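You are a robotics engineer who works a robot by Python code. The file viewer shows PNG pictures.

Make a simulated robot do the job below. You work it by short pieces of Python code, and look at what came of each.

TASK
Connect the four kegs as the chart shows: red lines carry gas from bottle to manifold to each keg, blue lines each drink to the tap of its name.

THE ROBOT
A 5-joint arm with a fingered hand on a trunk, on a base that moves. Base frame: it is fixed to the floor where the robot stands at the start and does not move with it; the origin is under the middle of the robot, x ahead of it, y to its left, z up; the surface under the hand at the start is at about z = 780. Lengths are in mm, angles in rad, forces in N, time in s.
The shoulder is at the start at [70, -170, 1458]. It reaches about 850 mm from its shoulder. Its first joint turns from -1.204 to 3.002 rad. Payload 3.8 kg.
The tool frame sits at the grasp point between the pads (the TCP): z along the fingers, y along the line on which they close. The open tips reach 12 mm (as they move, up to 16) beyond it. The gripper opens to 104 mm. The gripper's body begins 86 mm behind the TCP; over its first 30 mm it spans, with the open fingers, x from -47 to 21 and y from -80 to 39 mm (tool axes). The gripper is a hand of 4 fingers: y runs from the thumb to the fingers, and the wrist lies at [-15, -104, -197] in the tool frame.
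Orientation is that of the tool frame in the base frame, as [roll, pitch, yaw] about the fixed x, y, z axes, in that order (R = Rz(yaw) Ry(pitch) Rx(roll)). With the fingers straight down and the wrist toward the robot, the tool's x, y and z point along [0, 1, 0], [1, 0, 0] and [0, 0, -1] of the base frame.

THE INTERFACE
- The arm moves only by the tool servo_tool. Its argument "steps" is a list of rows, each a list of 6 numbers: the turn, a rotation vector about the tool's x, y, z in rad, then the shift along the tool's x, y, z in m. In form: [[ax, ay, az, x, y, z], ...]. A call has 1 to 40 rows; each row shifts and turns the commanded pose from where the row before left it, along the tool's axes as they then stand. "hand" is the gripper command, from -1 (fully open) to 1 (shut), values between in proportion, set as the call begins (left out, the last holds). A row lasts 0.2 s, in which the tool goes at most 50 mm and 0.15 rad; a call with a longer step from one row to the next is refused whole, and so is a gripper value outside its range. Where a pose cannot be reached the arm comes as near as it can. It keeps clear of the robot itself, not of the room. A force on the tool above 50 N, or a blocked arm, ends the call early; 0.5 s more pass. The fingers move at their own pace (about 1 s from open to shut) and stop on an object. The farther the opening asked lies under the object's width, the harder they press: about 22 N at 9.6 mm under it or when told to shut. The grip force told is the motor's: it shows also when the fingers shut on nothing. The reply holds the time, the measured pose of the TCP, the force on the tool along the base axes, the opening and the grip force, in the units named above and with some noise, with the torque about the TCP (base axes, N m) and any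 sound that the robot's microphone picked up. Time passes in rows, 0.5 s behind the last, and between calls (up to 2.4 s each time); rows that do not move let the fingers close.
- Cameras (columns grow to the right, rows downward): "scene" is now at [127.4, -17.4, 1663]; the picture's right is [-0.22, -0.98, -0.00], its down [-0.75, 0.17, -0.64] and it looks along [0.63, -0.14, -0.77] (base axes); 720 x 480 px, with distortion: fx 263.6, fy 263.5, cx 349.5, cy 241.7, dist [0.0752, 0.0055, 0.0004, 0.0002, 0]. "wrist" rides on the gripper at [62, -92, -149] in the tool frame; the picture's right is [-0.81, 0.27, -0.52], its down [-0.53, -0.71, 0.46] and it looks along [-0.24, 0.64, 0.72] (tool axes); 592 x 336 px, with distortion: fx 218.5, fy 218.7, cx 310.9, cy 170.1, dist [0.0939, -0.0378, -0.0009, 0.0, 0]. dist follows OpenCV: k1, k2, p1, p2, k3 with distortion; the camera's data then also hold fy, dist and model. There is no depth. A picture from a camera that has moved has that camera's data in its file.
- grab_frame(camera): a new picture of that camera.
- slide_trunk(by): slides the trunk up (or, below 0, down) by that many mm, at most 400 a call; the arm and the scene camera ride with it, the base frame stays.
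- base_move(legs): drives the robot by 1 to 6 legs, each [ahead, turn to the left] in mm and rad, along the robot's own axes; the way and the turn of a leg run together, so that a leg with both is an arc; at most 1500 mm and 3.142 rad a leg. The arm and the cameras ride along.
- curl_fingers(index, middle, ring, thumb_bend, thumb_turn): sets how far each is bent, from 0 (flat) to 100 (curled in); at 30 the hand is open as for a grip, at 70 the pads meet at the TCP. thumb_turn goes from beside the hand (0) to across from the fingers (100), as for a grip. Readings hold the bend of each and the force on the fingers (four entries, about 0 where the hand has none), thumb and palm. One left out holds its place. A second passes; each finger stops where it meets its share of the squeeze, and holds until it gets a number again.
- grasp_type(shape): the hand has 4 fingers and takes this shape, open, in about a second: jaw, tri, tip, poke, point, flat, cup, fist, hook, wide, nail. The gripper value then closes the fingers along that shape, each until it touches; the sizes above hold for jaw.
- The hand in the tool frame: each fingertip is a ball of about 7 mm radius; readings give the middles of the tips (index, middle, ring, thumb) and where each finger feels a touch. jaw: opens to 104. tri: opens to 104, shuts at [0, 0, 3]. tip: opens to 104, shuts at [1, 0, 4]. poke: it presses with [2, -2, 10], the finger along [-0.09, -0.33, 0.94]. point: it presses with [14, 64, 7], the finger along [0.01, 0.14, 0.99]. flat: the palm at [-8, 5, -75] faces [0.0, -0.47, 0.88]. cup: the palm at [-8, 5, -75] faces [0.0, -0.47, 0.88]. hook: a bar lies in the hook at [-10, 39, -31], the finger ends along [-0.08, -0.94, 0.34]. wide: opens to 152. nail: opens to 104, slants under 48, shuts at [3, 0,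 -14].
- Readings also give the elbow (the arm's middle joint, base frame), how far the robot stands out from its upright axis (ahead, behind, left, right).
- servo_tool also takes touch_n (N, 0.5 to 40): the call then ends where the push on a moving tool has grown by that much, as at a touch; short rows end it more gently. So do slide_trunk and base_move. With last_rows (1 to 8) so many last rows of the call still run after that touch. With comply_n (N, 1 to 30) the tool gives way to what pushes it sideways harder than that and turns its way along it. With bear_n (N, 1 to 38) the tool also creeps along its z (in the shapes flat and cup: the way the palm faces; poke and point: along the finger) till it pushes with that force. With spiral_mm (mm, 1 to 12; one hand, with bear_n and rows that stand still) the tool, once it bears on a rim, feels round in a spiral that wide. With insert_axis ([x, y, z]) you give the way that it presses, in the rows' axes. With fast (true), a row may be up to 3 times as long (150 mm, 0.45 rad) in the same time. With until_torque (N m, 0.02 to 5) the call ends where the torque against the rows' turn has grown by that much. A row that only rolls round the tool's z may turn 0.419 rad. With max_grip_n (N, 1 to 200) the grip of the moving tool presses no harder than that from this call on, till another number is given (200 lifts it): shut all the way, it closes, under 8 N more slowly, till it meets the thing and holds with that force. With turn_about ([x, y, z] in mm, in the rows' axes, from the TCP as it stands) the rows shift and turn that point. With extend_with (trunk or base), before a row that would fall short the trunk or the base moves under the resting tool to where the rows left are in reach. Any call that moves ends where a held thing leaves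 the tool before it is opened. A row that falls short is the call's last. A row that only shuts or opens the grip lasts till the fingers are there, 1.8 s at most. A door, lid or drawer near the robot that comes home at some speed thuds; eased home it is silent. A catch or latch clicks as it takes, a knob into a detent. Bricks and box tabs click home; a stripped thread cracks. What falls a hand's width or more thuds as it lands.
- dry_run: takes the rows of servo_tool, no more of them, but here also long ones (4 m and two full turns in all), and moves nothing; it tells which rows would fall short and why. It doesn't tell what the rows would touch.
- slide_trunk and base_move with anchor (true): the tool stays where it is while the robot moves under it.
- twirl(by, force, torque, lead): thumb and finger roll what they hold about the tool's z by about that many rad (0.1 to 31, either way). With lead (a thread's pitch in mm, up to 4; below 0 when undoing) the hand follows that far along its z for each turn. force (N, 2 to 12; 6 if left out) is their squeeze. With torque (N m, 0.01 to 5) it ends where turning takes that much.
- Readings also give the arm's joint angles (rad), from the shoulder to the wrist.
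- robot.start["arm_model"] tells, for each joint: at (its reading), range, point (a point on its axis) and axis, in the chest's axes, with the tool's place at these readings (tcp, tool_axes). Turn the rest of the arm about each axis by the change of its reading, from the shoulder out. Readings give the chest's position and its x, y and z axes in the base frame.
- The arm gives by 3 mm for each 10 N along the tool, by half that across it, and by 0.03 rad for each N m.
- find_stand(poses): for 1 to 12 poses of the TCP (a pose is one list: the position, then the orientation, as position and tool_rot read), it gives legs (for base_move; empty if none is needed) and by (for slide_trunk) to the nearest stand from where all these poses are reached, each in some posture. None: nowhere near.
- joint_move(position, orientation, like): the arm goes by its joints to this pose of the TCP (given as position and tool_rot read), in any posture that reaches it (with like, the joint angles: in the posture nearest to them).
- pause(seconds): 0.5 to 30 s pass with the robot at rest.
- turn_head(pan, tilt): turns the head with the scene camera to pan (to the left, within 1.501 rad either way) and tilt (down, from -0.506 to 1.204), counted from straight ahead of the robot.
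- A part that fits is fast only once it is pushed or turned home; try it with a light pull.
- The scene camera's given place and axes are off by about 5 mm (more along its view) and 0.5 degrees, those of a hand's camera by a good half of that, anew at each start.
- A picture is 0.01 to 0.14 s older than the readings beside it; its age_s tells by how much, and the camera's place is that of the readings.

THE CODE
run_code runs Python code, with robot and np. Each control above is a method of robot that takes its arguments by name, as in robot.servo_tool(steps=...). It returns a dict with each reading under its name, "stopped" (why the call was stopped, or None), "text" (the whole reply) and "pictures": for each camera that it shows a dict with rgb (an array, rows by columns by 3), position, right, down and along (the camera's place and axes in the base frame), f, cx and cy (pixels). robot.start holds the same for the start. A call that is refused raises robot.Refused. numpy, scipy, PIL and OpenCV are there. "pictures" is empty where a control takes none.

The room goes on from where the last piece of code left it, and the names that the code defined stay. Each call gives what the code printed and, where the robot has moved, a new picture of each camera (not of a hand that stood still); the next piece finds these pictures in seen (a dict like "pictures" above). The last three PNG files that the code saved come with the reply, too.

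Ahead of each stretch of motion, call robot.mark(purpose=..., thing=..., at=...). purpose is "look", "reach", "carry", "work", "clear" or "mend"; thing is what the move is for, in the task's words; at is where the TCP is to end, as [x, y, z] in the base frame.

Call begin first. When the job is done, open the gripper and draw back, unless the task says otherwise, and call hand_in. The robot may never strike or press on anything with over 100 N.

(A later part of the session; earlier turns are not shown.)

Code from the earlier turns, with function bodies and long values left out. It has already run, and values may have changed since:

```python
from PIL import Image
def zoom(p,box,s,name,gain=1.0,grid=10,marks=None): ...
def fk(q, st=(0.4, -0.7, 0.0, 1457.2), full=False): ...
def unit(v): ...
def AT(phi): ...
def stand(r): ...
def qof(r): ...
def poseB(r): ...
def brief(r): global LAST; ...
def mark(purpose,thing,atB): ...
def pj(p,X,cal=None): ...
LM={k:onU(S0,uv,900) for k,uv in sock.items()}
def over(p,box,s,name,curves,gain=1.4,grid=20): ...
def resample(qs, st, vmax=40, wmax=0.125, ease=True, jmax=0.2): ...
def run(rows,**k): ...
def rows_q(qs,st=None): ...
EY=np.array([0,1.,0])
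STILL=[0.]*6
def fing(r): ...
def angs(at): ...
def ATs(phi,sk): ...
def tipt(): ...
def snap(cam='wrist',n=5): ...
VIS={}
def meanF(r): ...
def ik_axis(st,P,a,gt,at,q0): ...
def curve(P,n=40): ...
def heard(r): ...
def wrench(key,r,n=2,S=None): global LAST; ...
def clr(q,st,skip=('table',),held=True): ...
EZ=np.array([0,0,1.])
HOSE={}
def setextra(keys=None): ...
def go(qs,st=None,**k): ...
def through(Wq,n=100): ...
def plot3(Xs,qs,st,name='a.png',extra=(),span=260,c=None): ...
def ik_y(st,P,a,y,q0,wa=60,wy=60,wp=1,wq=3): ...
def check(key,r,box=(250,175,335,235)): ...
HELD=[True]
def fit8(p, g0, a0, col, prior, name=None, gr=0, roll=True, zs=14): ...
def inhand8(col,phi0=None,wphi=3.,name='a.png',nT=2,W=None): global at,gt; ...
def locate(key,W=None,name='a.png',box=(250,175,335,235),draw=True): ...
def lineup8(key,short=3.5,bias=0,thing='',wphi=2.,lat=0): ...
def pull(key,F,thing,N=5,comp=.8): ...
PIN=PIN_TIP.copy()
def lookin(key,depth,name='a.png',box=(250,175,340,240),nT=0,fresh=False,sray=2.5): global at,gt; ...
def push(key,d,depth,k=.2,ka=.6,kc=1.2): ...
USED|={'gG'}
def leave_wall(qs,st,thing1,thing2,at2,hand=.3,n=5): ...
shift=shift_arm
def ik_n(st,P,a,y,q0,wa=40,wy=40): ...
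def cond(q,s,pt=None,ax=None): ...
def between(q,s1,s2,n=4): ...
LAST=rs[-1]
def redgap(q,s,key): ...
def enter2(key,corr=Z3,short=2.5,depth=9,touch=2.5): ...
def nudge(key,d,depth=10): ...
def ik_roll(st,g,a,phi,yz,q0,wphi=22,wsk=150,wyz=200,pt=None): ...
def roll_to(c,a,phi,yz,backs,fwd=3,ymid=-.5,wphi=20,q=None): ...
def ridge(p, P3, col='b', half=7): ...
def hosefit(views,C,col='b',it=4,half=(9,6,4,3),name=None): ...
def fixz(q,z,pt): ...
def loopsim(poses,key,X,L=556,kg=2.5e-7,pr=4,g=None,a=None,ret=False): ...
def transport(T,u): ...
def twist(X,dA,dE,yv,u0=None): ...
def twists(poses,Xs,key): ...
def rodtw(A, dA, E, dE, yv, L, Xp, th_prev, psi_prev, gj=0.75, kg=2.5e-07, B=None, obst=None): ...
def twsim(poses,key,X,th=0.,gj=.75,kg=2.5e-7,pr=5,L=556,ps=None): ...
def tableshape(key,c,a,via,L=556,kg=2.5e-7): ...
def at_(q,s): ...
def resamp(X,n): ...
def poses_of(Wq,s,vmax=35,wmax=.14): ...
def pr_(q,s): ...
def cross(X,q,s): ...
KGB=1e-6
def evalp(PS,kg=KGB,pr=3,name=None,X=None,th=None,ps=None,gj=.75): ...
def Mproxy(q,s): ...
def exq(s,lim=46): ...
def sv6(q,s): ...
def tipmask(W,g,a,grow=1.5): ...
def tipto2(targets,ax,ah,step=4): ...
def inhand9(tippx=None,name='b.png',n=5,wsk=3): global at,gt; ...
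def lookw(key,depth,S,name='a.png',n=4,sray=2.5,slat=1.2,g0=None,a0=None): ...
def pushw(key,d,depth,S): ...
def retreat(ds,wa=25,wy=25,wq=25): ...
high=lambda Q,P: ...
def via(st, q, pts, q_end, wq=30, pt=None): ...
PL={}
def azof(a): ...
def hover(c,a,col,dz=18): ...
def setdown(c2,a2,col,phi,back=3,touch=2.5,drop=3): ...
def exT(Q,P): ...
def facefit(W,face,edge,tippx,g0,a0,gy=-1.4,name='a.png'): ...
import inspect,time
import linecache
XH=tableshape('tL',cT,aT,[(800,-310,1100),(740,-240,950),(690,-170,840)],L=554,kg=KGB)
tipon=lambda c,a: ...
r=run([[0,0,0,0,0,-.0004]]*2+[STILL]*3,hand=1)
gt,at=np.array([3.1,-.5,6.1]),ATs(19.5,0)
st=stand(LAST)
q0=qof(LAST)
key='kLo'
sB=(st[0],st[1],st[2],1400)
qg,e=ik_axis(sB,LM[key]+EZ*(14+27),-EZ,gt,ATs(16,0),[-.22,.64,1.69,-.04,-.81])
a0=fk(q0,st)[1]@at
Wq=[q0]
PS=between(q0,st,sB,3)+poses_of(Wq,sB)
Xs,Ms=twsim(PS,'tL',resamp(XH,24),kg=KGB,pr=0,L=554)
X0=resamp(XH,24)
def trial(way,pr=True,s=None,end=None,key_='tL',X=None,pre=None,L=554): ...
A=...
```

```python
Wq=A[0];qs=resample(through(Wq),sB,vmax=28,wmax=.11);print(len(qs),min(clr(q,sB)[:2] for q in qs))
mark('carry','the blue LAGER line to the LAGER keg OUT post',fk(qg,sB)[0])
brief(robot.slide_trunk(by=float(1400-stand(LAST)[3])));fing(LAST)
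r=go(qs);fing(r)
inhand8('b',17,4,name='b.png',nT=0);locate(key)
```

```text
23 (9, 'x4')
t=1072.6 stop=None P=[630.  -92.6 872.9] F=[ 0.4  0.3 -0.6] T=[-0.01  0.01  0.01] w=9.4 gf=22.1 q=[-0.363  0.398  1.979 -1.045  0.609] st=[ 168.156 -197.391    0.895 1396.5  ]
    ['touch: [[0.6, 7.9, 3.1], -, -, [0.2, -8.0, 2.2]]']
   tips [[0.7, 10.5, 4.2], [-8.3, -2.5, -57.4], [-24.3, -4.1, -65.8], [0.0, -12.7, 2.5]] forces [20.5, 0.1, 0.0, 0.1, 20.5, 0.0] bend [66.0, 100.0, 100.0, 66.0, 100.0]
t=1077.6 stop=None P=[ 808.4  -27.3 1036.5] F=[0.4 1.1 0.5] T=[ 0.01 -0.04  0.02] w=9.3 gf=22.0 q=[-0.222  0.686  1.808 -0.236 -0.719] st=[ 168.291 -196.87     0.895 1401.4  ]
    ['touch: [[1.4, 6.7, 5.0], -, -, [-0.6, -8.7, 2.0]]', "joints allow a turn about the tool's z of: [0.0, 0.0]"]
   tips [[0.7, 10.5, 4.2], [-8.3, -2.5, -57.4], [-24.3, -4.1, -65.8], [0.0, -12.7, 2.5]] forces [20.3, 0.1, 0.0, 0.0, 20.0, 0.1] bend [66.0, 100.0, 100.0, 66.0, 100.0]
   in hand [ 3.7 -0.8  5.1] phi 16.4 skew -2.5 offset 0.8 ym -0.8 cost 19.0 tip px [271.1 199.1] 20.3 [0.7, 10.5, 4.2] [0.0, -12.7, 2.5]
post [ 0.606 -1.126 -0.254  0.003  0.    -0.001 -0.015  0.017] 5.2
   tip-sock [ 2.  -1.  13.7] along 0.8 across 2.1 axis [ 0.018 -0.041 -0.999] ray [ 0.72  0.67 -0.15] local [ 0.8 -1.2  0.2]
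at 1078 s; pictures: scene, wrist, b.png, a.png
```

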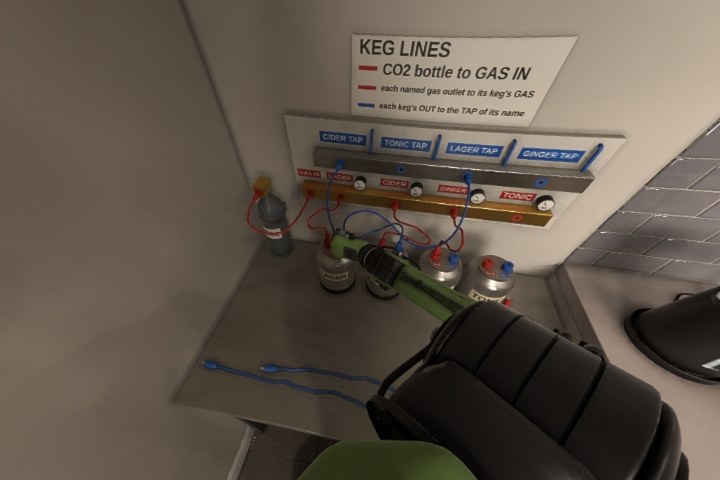

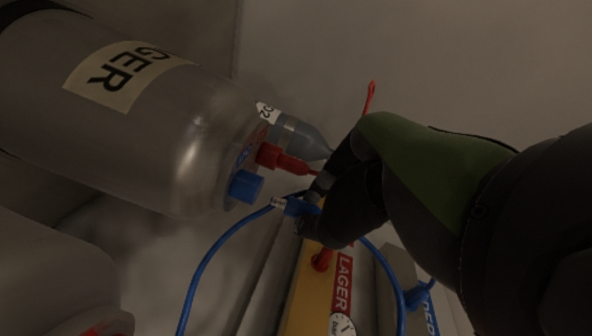

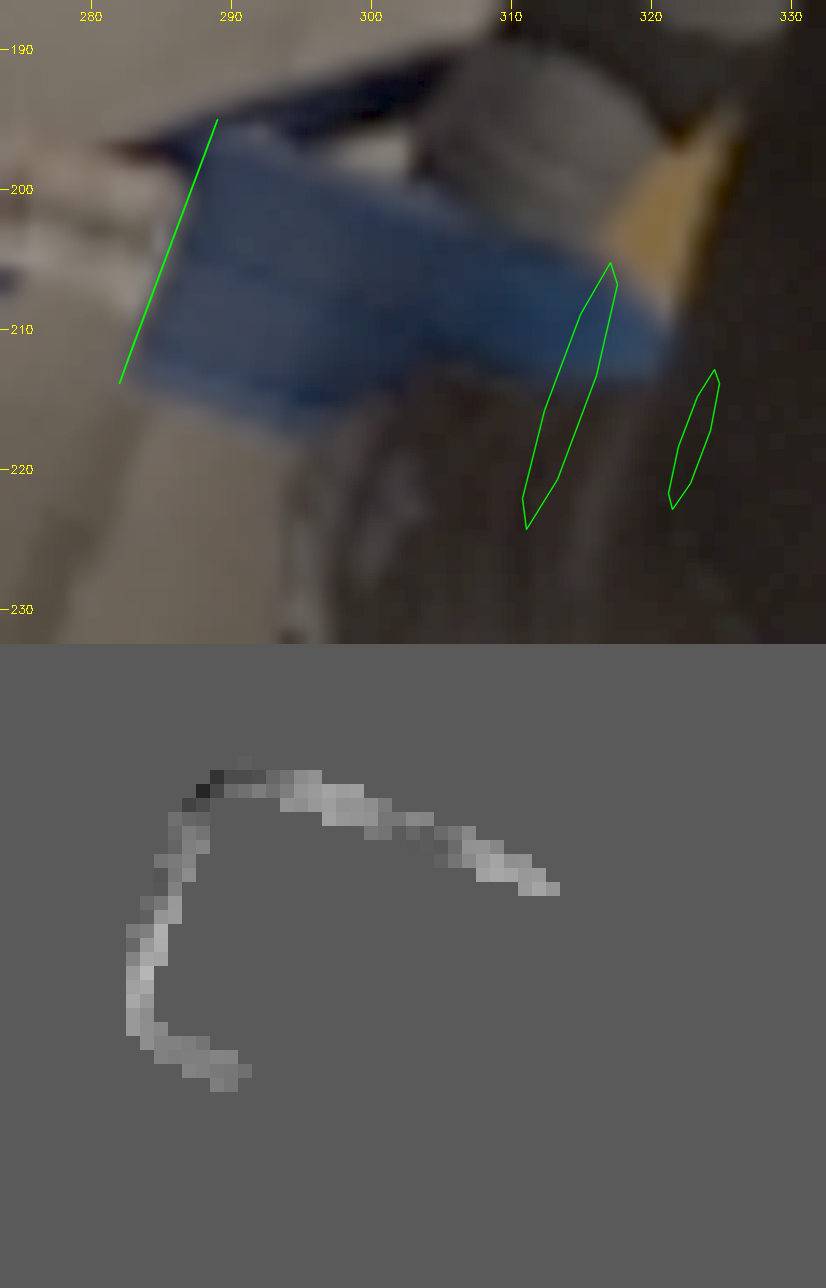

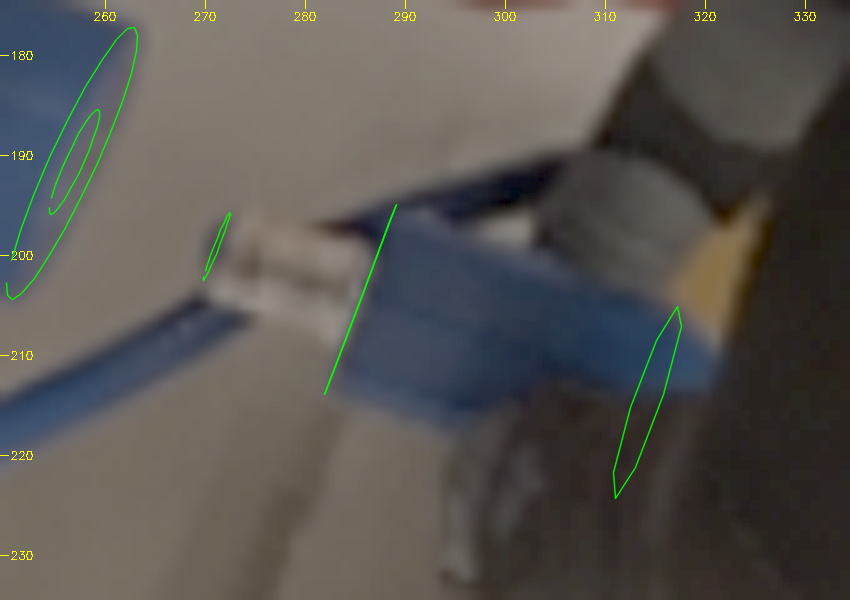

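```python
W=VIS['W'];P,R=W['pose']
W['xm']=lambda G:((G[...,0]<297)&(G[...,1]<200.5)).astype(float)
gt,at=fit8(W,[3.1,-.7,5.7],ATs(17.5,-1),'b',lambda g,a:[(g[1]+.8)/.25,(np.degrees(np.arctan2(a[2],a[0]))-17.5)/2.5,(g[2]-5.7)/.6],None);print(gt.round(1),angs(at),fit8.cost,pj(W,P+R@tipt()).round(1))
locate(key,draw=False)
lineup8(key,short=4,thing='the blue LAGER plug into the LAGER keg OUT post',wphi=2.5)
```

```text
[ 3.2 -0.7  5.3] phi 18.6 skew -0.9 9.453183868292001 [271.8 199.3]
post [ 0.764 -0.901  0.133 -0.    -0.    -0.001  0.005  0.   ] 0.3
   tip-sock [ 3.   0.1 14.2] along 2.3 across 2.0 axis [ 0.049 -0.005 -0.999] ray [ 0.72  0.67 -0.15] local [ 0.9 -1.1  0.2]
t=1078.9 stop=None P=[ 806.   -26.6 1027.2] F=[-0.2  0.3 -0.9] T=[-0.03 -0.01  0.  ] w=9.3 gf=22.3 q=[-0.211  0.658  1.808 -0.284 -0.693] st=[ 168.403 -196.957    0.895 1401.4  ]
    ['touch: [[1.7, 7.3, 4.2], -, -, [0.4, -8.4, 1.7]]', "joints allow a turn about the tool's z of: [0.0, 0.0]"]
   in hand [ 3.2 -0.6  5.4] phi 18.0 skew 0.5 offset 1.1 ym -0.6 cost 14.0 tip px [272.1 198.5] 20.2 [0.7, 10.5, 4.2] [0.0, -12.7, 2.5]
post [-0.466 -0.199 -0.793  0.002  0.001  0.    -0.029 -0.104] 5.4
   tip-sock [-1.8  0.7  4. ] along -0.9 across -1.6 axis [-0.017  0.02  -1.   ] ray [ 0.76  0.64 -0.13] local [-0.5 -0.1 -0.6]
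at 1080 s; pictures: scene, wrist, b.png, a.png
```

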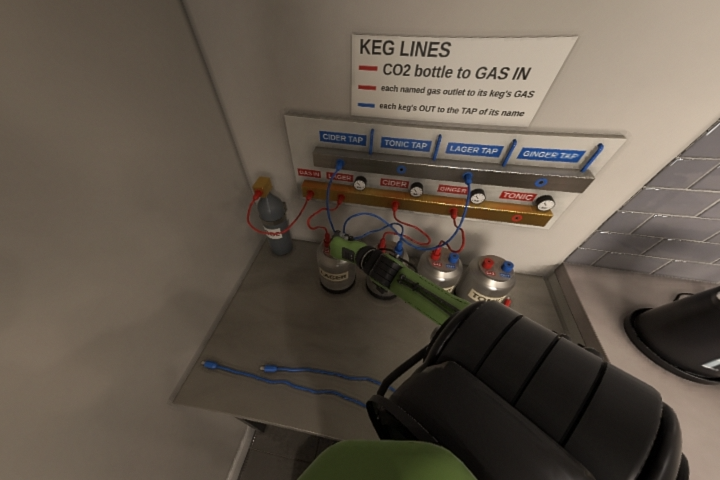

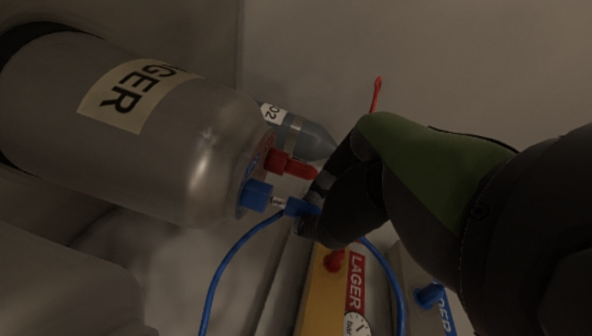

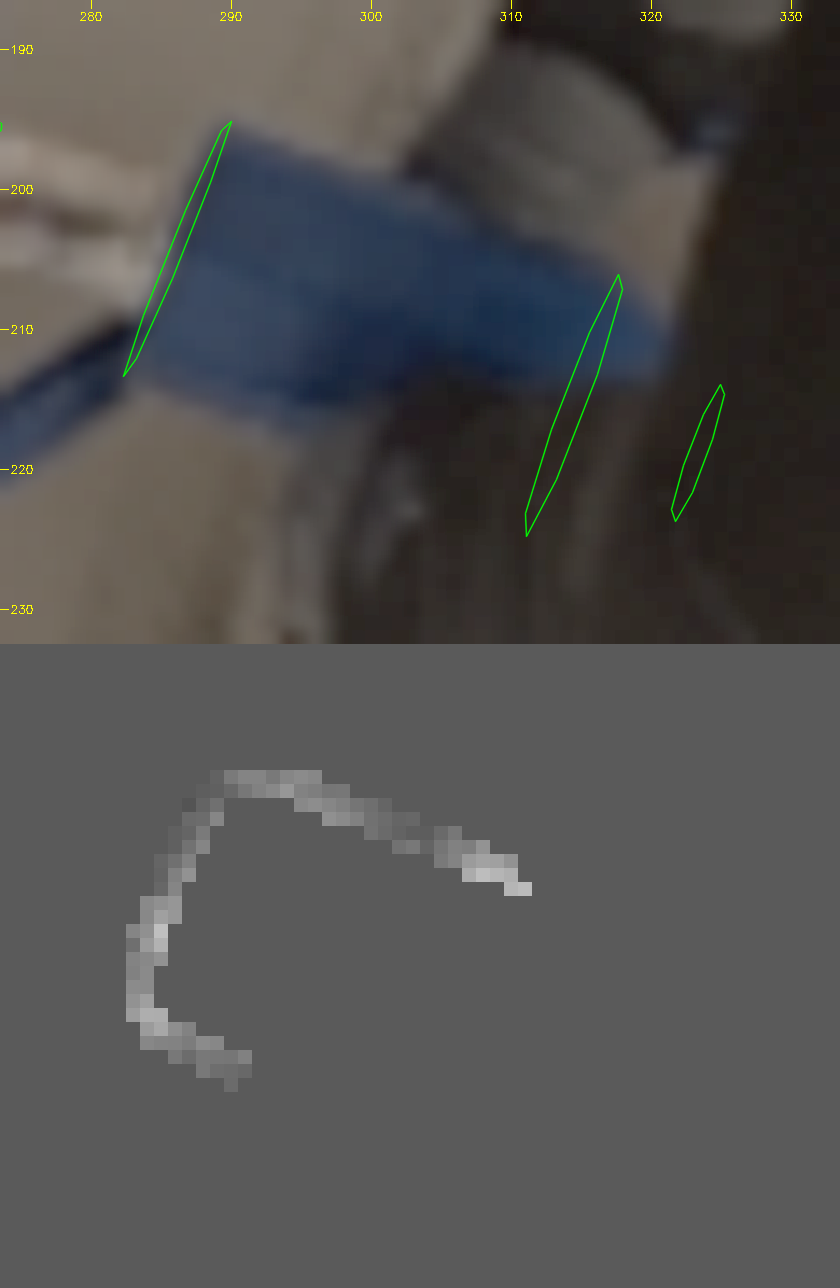

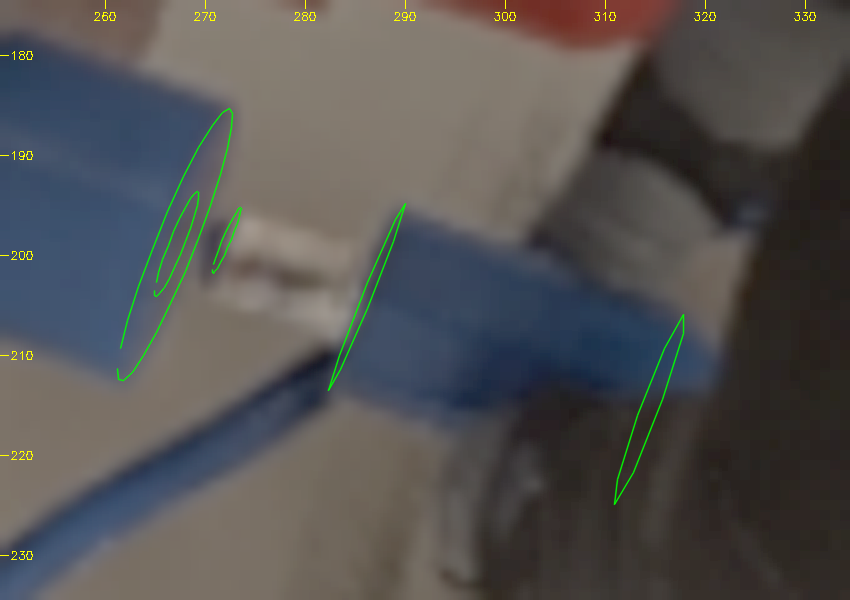

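```python
gt,at=np.array([3.2,-.7,5.5]),ATs(19,-1.6);W=VIS['W'];P,R=W['pose'];print(pj(W,P+R@tipt()).round(1));locate(key,draw=False)
r=enter2(key,corr=VIS['rd']*.3,short=2.8)
F,M=check(key,r)
```

```text
[271.6 199.8]
post [-0.46  -0.193 -0.778  0.002  0.001  0.    -0.029 -0.106] 5.2
   tip-sock [-1.  -0.3  3.9] along -0.9 across -0.4 axis [ 0.007 -0.012 -1.   ] ray [ 0.76  0.64 -0.13] local [-0.5 -0.1 -0.6]
t=1081.8 stop=stopped in row 8: the force on the tool changed by as much as was asked; the commanded pose now lies on the row's line, as far along as the tool got P=[ 805.1  -26.2 1020.6] F=[ 0.4 -0.8 -0.8] T=[0.02 0.02 0.04] w=8.3 gf=21.9 q=[-0.204  0.642  1.78  -0.257 -0.693] st=[ 168.415 -197.056    0.895 1401.3  ]
    ['touch: [[1.1, 8.0, 4.3], -, -, [0.0, -8.3, 1.3]]', "joints allow a turn about the tool's z of: [0.0, 0.0]", "stopped in row 8: the force on the tool changed by as much as was asked; the commanded pose now lies on the row's line, as far along as the tool got"]
   depth 2.2
   F [ 0.1  0.1 -0.2] M [ 3. -4. 15.] [] tip-sock [ 0.4  0.7 -2.6] 19.5
at 1083 s; pictures: scene, wrist, a.png
```

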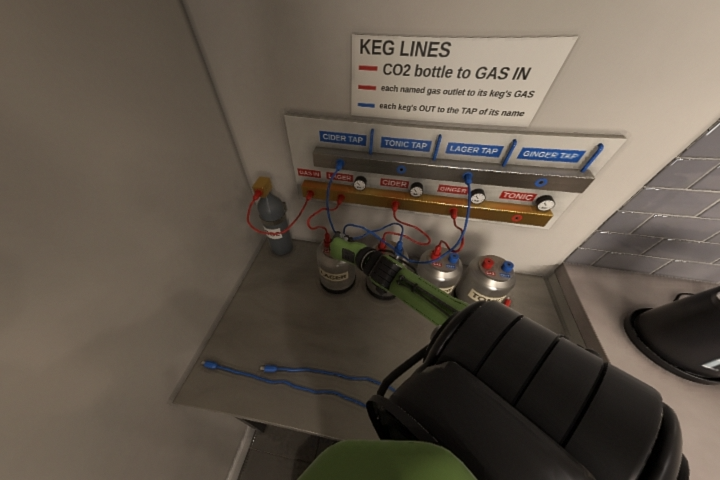

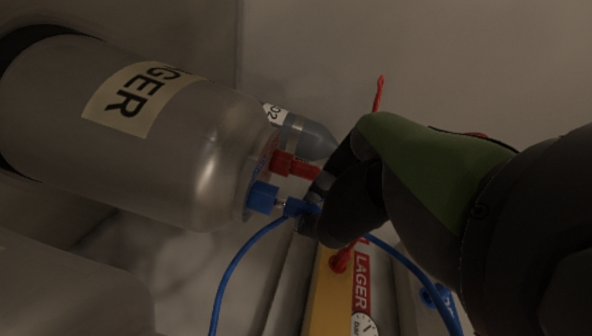

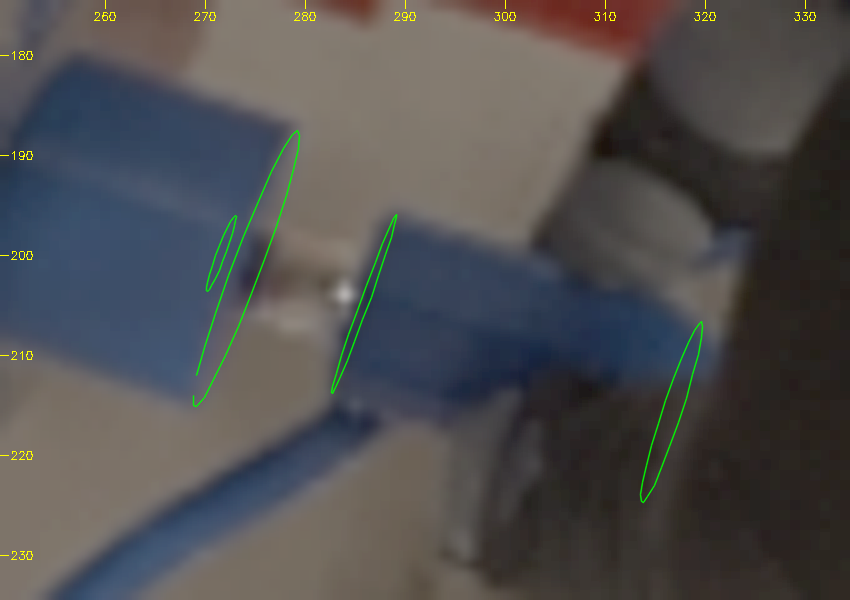

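```python
fing(LAST);lookin(key,2.5);Image.fromarray(zoom(VIS['W'],(262,184,330,230),18,None,2.3,5)).save('b.png')
```

```text
tips [[0.7, 9.6, 3.9], [-8.3, -2.5, -57.4], [-24.3, -4.1, -65.8], [-0.3, -12.1, 1.4]] forces [19.5, 0.1, 0.0, 0.1, 19.5, 0.1] bend [68.0, 100.0, 100.0, 66.0, 100.0]
   in hand [ 3.8 -1.   4.7] phi 21.1 skew 0.3 tip-sock [ 0.4  1.4 -2.9] lean [-0.8 -1.  -0. ] along -1.2 across 0.3 cost 26.3
at 1083 s; pictures: a.png, b.png
```

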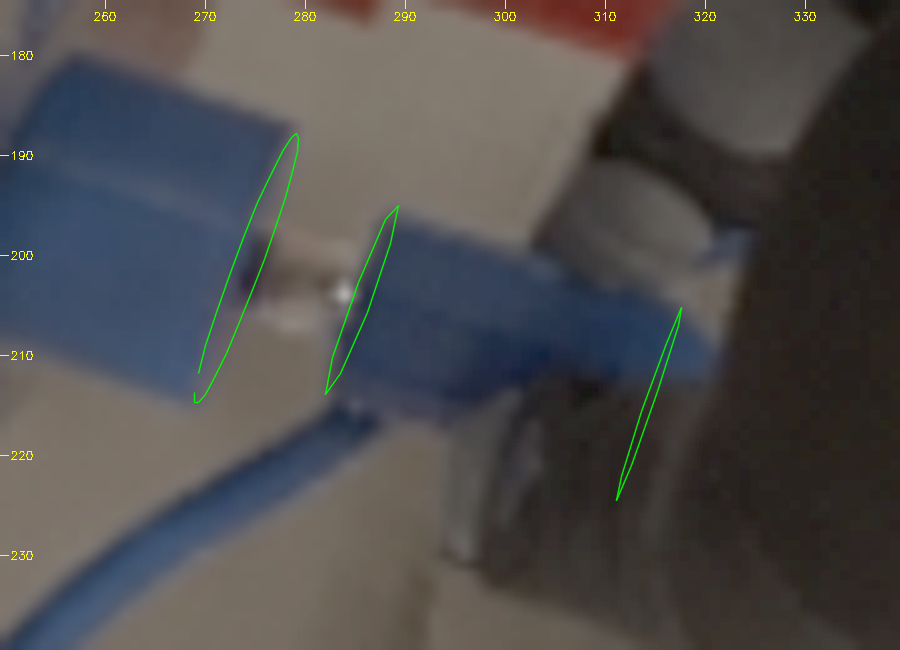

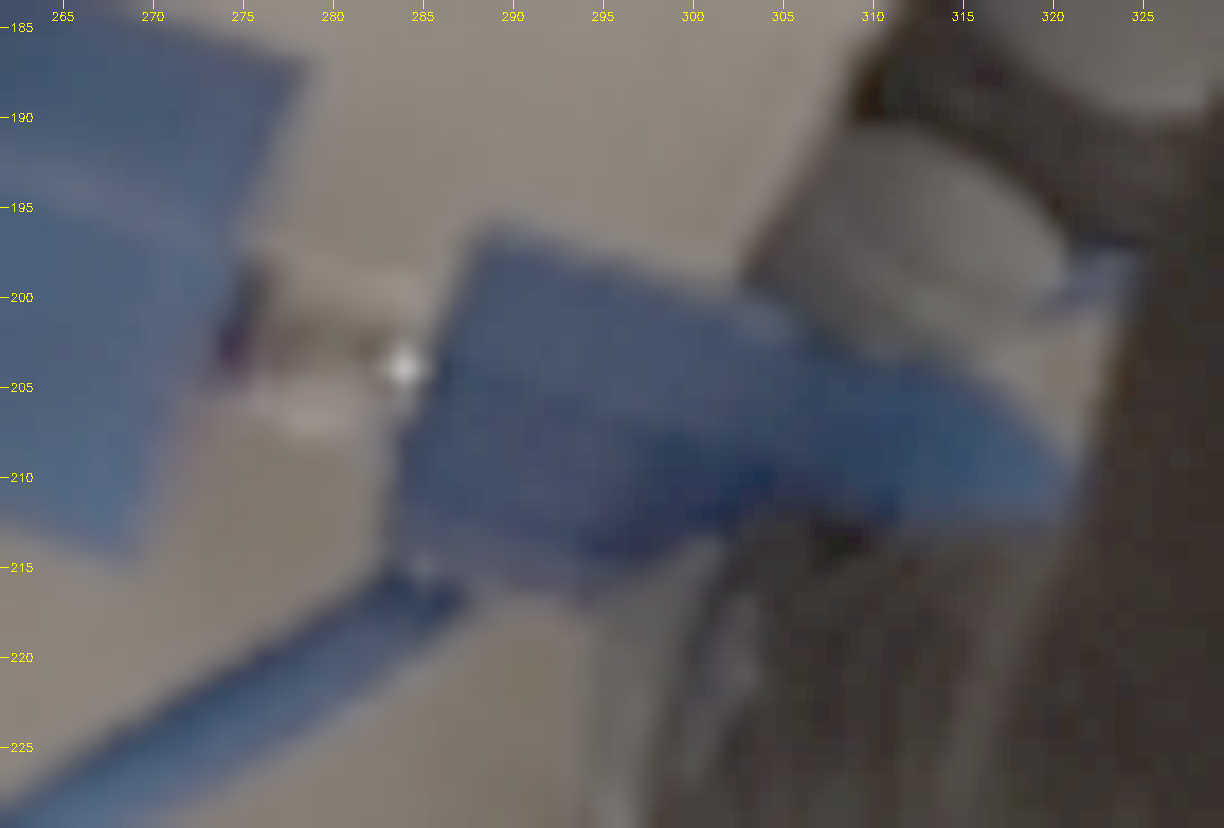

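```python
gt,at=np.array([3.5,-.7,4.6]),ATs(21,-2)
r=shift(-EZ*4.5+VIS['rd']*.5+VIS['lat']*.7,3);F,M,h=wrench(key,r,1,S=VIS['S']);print(F.round(1),M.round(),h);fing(LAST);lookin(key,5);Image.fromarray(zoom(VIS['W'],(262,184,330,230),18,None,2.3,5)).save('b.png')
```

```text
[-0.2  0.7  5.1] [-6.  6.  1.] []
   tips [[0.7, 9.6, 3.9], [-8.3, -2.5, -57.4], [-24.3, -4.1, -65.8], [-0.2, -11.6, 1.3]] forces [20.1, 0.1, 0.0, 0.1, 19.5, 0.1] bend [68.0, 100.0, 100.0, 66.0, 100.0]
   in hand [ 2.8 -0.6  5.1] phi 19.1 skew -2.7 tip-sock [-0.1  0.6 -3.8] lean [-0.2  0.3 -0. ] along -0.0 across -0.4 cost 22.0
at 1084 s; pictures: scene, wrist, a.png, b.png
```

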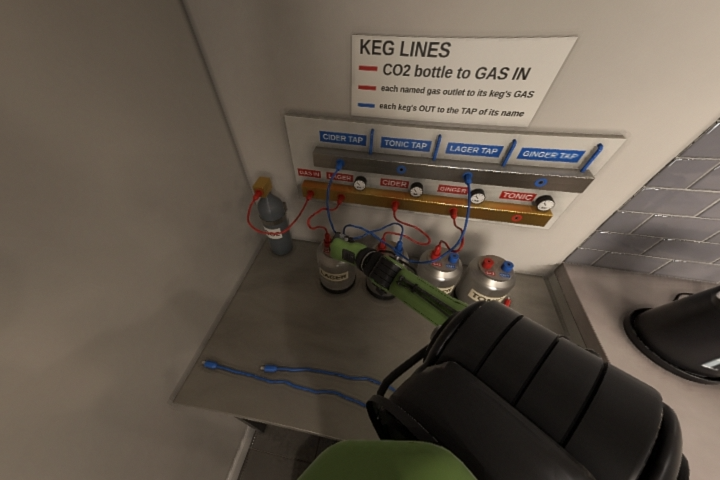

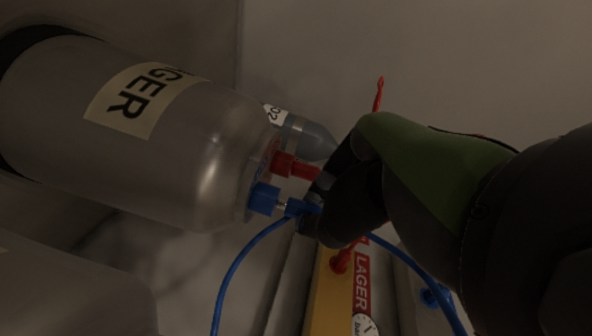

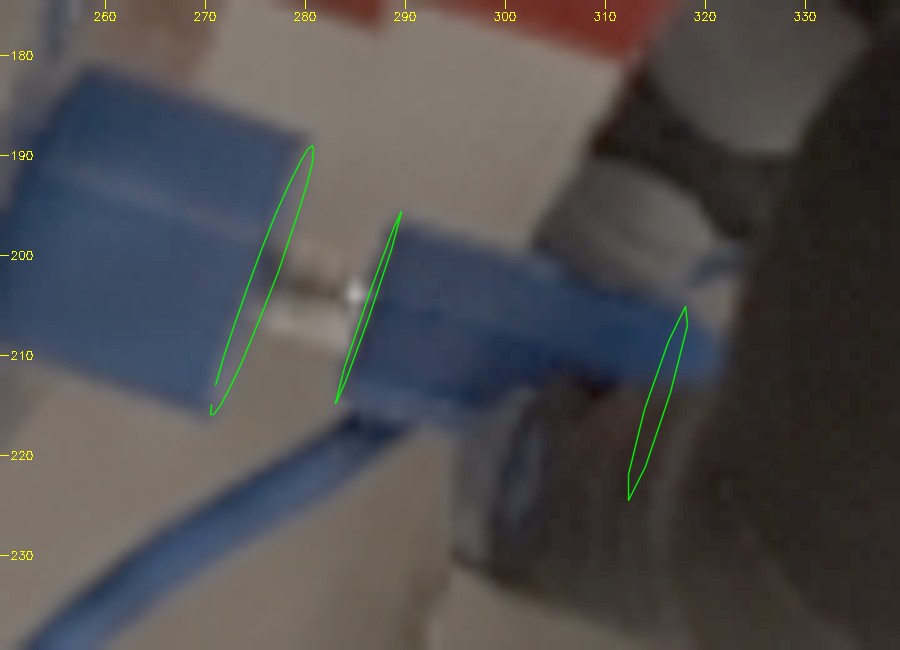

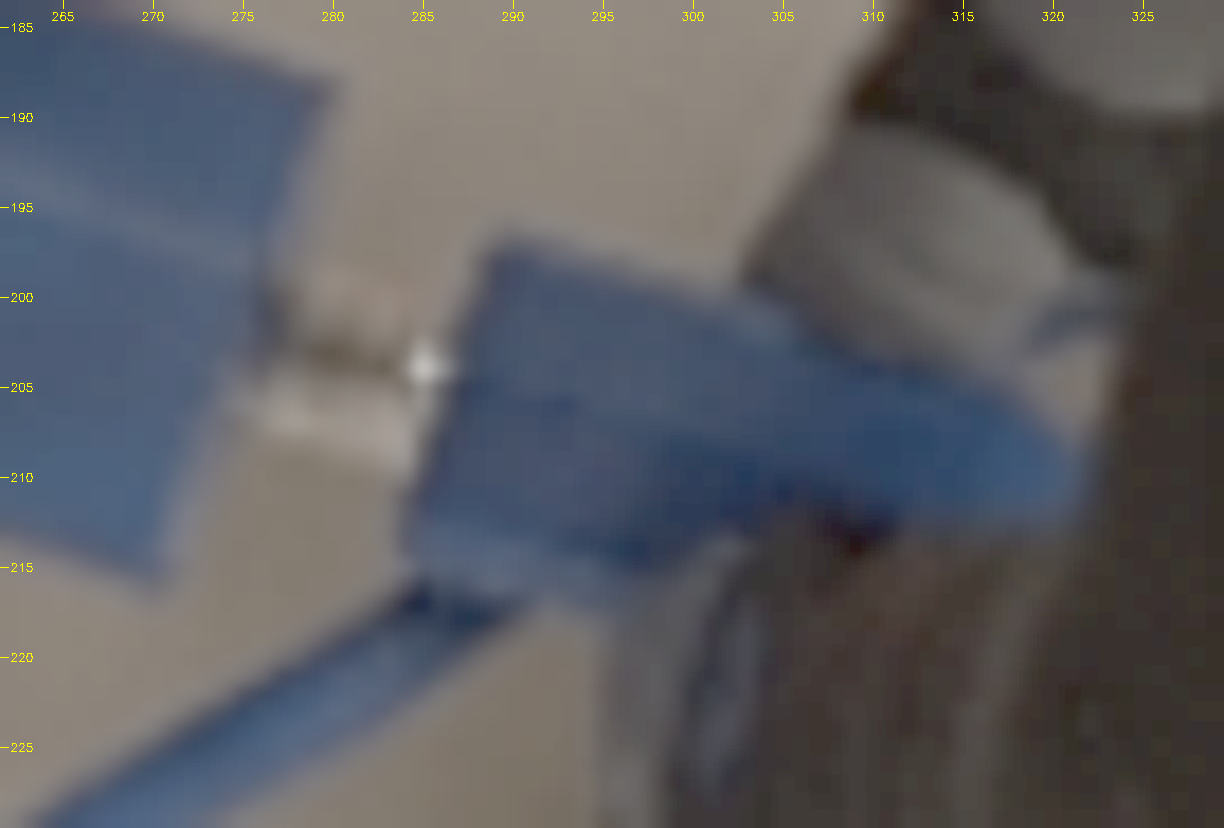

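```python
VIS['e']=-VIS['lat']*.6
F,M,sn=push(key,5.5,6.5,k=.15,ka=.5,kc=1.)
Image.fromarray(zoom(VIS['W'],(262,184,330,230),18,None,2.3,5)).save('b.png')
```

```text
cmd [ 0.5 -1.3 -5.5] F [0.3 1.5 8.4] M [19. 19. -5.] [] [0.7, 9.6, 3.9] [-1.2, -10.3, 2.2] 20.4 None
   in hand [ 2.3 -0.4  5.4] phi 18.2 skew -2.3 tip-sock [ 0.   0.9 -7. ] lean [ 0.1  0.1 -0. ] along 0.1 across -0.0 cost 17.7
at 1086 s; pictures: scene, wrist, a.png, b.png
```

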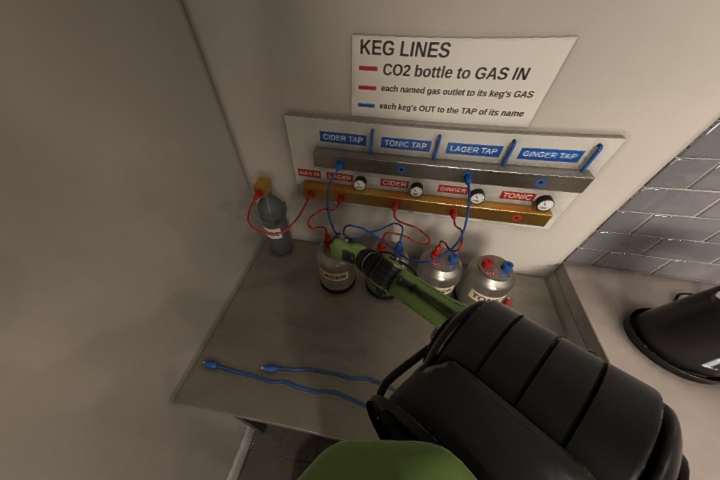

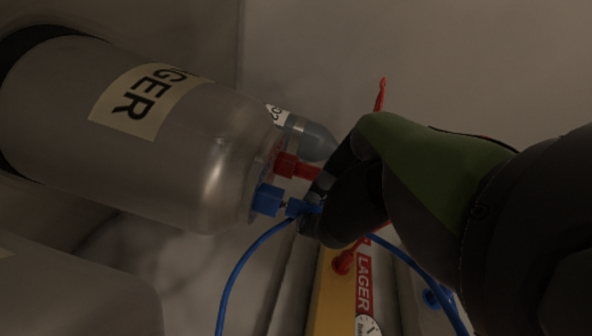

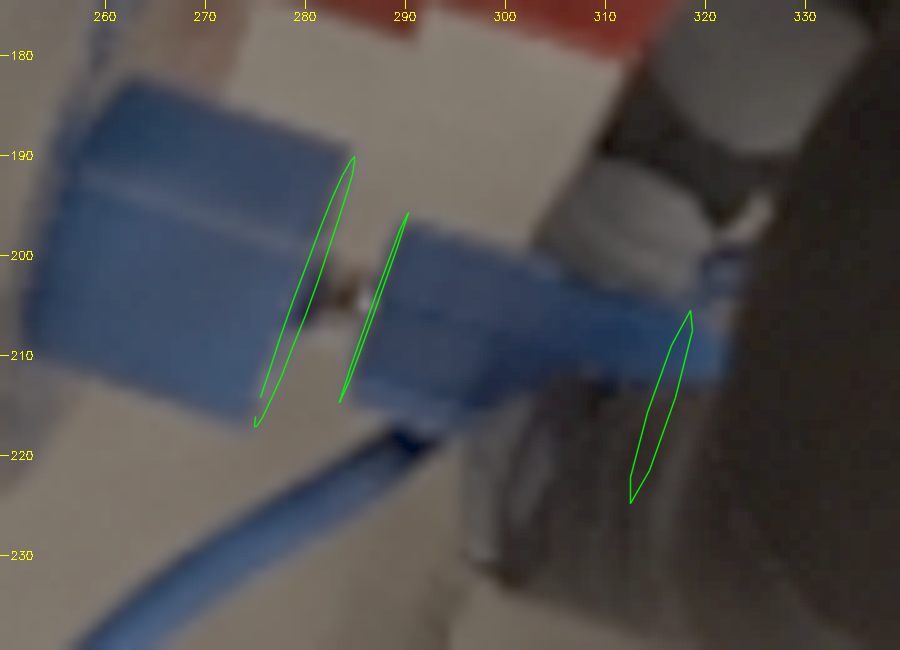

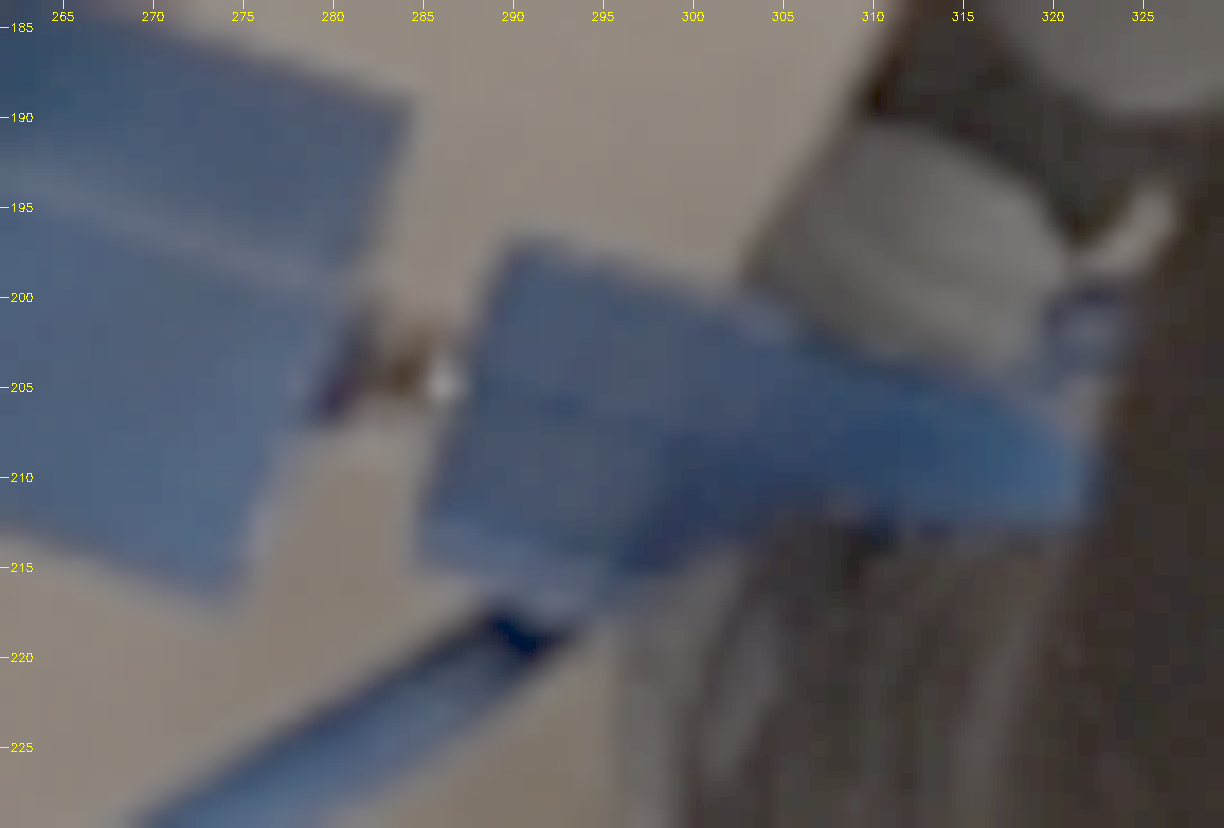

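```python
VIS['e']=-VIS['lat']*.3
F,M,sn=push(key,6,9,k=.12,ka=.5,kc=1.)
if not sn:
    VIS['e']*=.6;F,M,sn=push(key,3.5,10,k=.1,ka=.4,kc=.6)
```

```text
cmd [ 0.3 -0.9 -6. ] F [ 1.5  1.1 14.9] M [ 34.  92. -15.] [] [0.7, 9.6, 3.9] [-3.1, -11.5, 2.7] 21.0 None
   in hand [ 0.4 -0.5  4.5] phi 19.0 skew -3.4 tip-sock [-0.2  1.1 -7.7] lean [-0.3  0.3 -0. ] along -0.1 across -0.4 cost 15.6
  cmd [ 0.2 -0.4 -3.5] F [ 0.6  0.5 11.7] M [13. 41. 28.] ['heard: snap'] [1.1, 11.7, 4.1] [-1.3, -11.4, 2.7] 19.8 None
at 1090 s; pictures: scene, wrist, a.png
```

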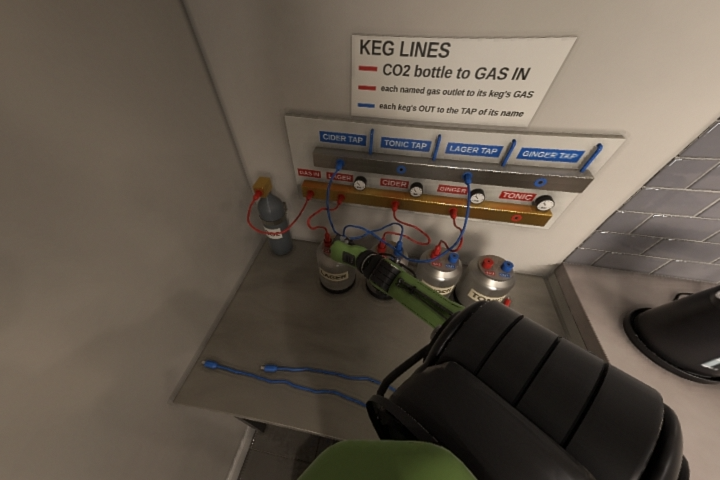

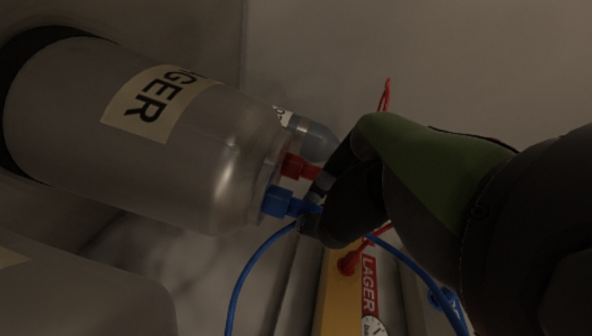

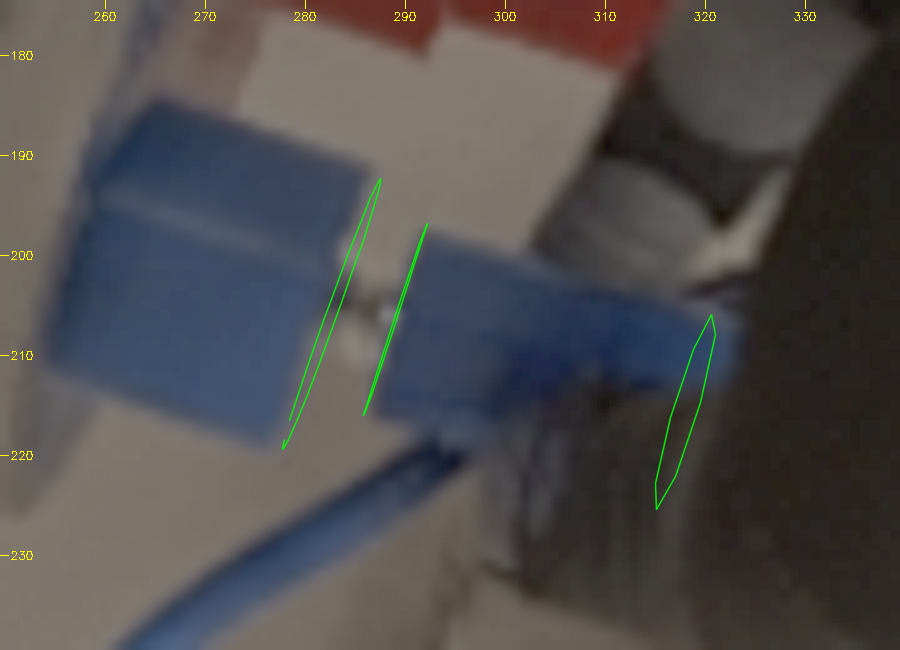

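```python
ok=pull(key,F,'the blue plug in the LAGER keg OUT post',N=4.5,comp=.72);print(ok)
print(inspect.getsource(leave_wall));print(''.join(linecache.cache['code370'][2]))
```

```text
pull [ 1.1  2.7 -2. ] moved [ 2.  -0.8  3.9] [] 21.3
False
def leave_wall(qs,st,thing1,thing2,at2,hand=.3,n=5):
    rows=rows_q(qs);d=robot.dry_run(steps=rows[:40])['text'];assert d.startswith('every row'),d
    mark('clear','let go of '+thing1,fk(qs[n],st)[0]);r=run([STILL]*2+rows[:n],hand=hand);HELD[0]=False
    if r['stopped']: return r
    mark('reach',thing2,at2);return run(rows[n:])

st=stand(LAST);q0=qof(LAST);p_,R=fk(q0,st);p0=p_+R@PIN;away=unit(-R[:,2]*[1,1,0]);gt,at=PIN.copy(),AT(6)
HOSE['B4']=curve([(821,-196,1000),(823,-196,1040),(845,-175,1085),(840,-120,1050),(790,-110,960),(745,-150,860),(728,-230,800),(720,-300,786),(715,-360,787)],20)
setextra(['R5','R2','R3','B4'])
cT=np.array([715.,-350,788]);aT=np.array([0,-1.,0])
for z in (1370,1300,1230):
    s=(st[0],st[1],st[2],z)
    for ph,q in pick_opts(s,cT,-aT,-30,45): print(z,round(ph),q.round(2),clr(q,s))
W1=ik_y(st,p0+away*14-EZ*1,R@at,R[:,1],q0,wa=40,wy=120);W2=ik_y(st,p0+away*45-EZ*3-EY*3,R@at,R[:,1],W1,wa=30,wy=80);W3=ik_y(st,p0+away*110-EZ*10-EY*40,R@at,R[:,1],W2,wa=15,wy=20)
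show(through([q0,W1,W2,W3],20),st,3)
at 1092 s; pictures: scene, wrist, a.png
```

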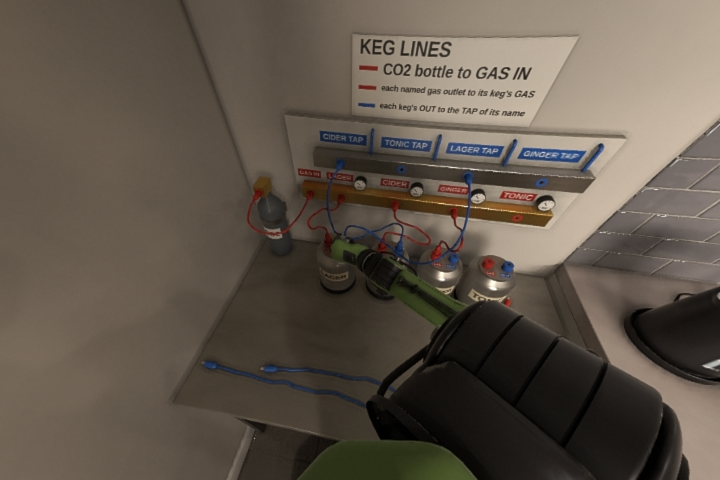

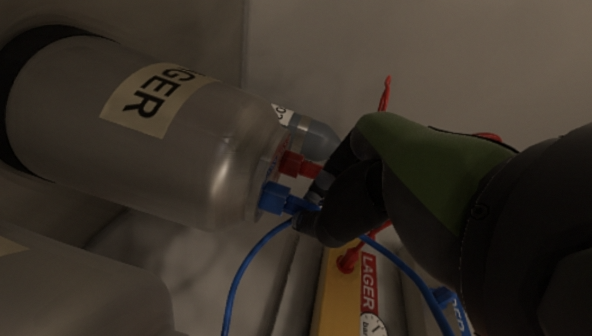

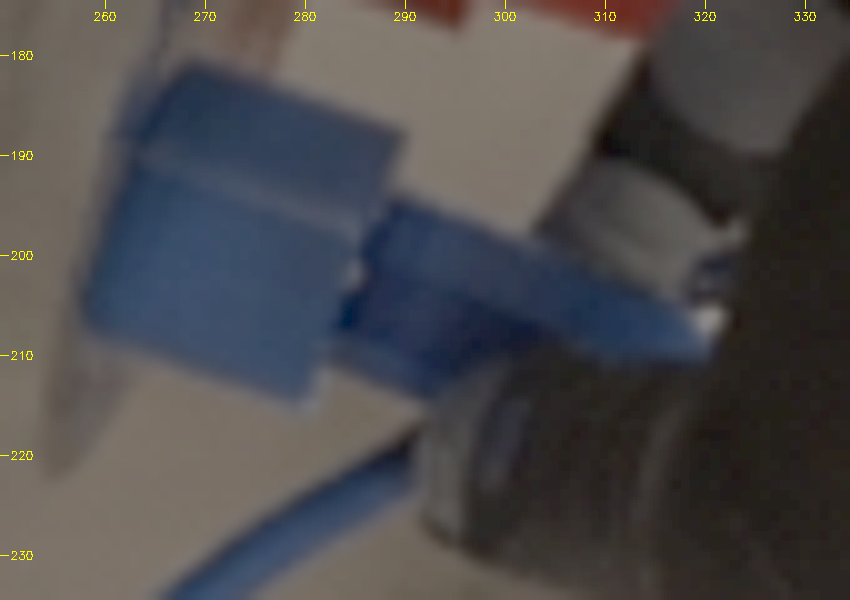

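```python
r=shift(np.array([.3,1.3,2.2]),2);print(meanF(r).round(1),heard(r));fing(r)
W=snap(n=3);over(W,(250,175,335,235),10,'a.png',[],1.9,10);None
```

```text
[-0.1  1.7 -6.7] []
   tips [[1.1, 11.7, 4.1], [-8.3, -2.5, -57.4], [-24.3, -4.1, -65.8], [3.0, -11.7, 1.5]] forces [21.6, 0.1, 0.0, 0.0, 20.7, 0.0] bend [66.0, 100.0, 100.0, 67.0, 100.0]
at 1093 s; pictures: scene, wrist, a.png
```

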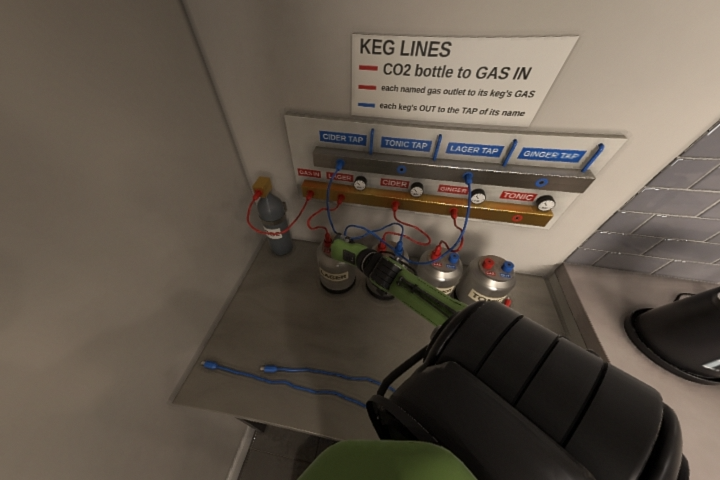

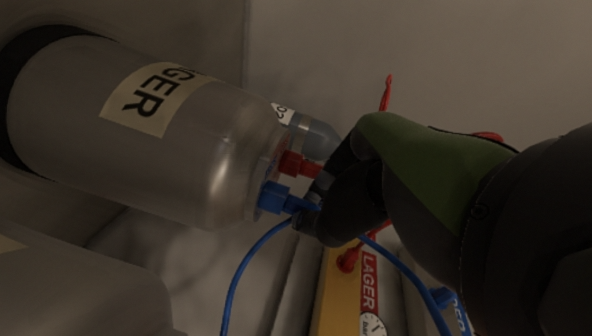

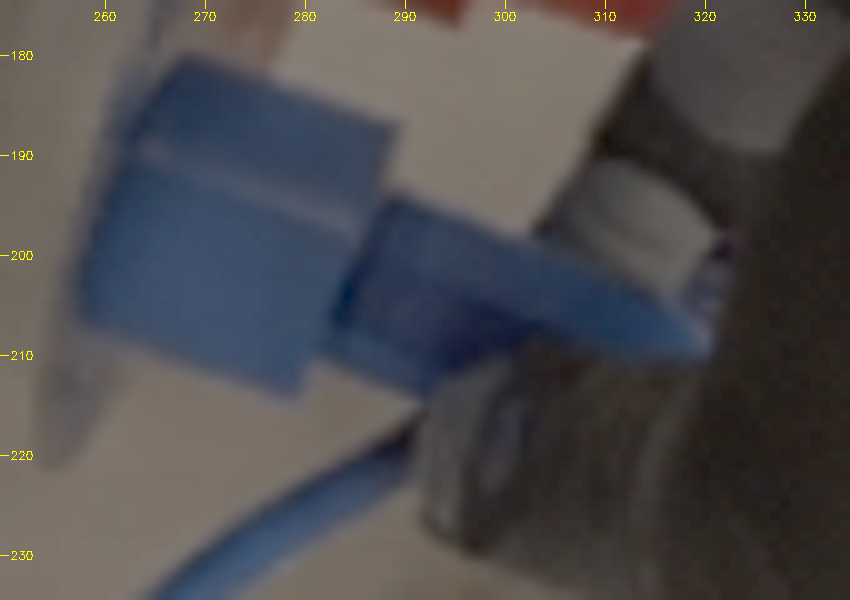

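```python
USED.add('kLo')
st=stand(LAST);q0=qof(LAST);p_,R=fk(q0,st);gt,at=PIN.copy(),AT(19);p0=p_+R@PIN;away=unit(-R[:,2]*[1,1,0])
W1=ik_y(st,p0+away*14-EZ*2,R@at,R[:,1],q0,wa=40,wy=120);W2=ik_y(st,p0+away*45-EZ*2-EY*3,R@at,R[:,1],W1,wa=30,wy=80)
qs=resample(through([q0,W1,W2]),st,vmax=16,wmax=.08);print([clr(q,st)[:2] for q in qs])
mark('clear','blue LAGER line at the LAGER keg',fk(qs[-1],st)[0])
r=run([STILL]*2+rows_q(qs),hand=.52);HELD[0]=False
print(PL)
```

```text
[(6, 'x4'), (11, 'x4'), (21, 'x4'), (32, 'x4'), (40, 'x4'), (44, 'x4')]
t=1095.7 stop=None P=[ 765.1  -39.  1013.3] F=[-0.  -0.6  0.7] T=[-0.04 -0.01 -0.02] w=24.3 gf=0.0 q=[-0.311  0.66   1.915 -0.354 -0.627] st=[ 168.191 -196.883    0.895 1402.5  ]
    ["joints allow a turn about the tool's z of: [0.0, 0.0]"]
{'B3R': (array([ 547.902, -321.094,  788.001]), array([-0.407, -0.913, -0.   ])), 'B2R': (array([ 471.655, -469.642,  788.015]), array([-0., -1., -0.])), 'B1R': (array([ 417.441, -298.875,  788.004]), array([-0.11 , -0.994,  0.   ])), 'R4n': (array([ 466.614, -586.774,  787.974]), array([-0.89 , -0.456, -0.   ])), 'B3L': (array([605.601, 256.038, 788.001]), array([-0.157,  0.988, -0.   ])), 'R4f': (array([ 820.279, -585.703,  788.   ]), array([ 0.895, -0.447,  0.   ]))}
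at 1096 s; pictures: scene, wrist
```

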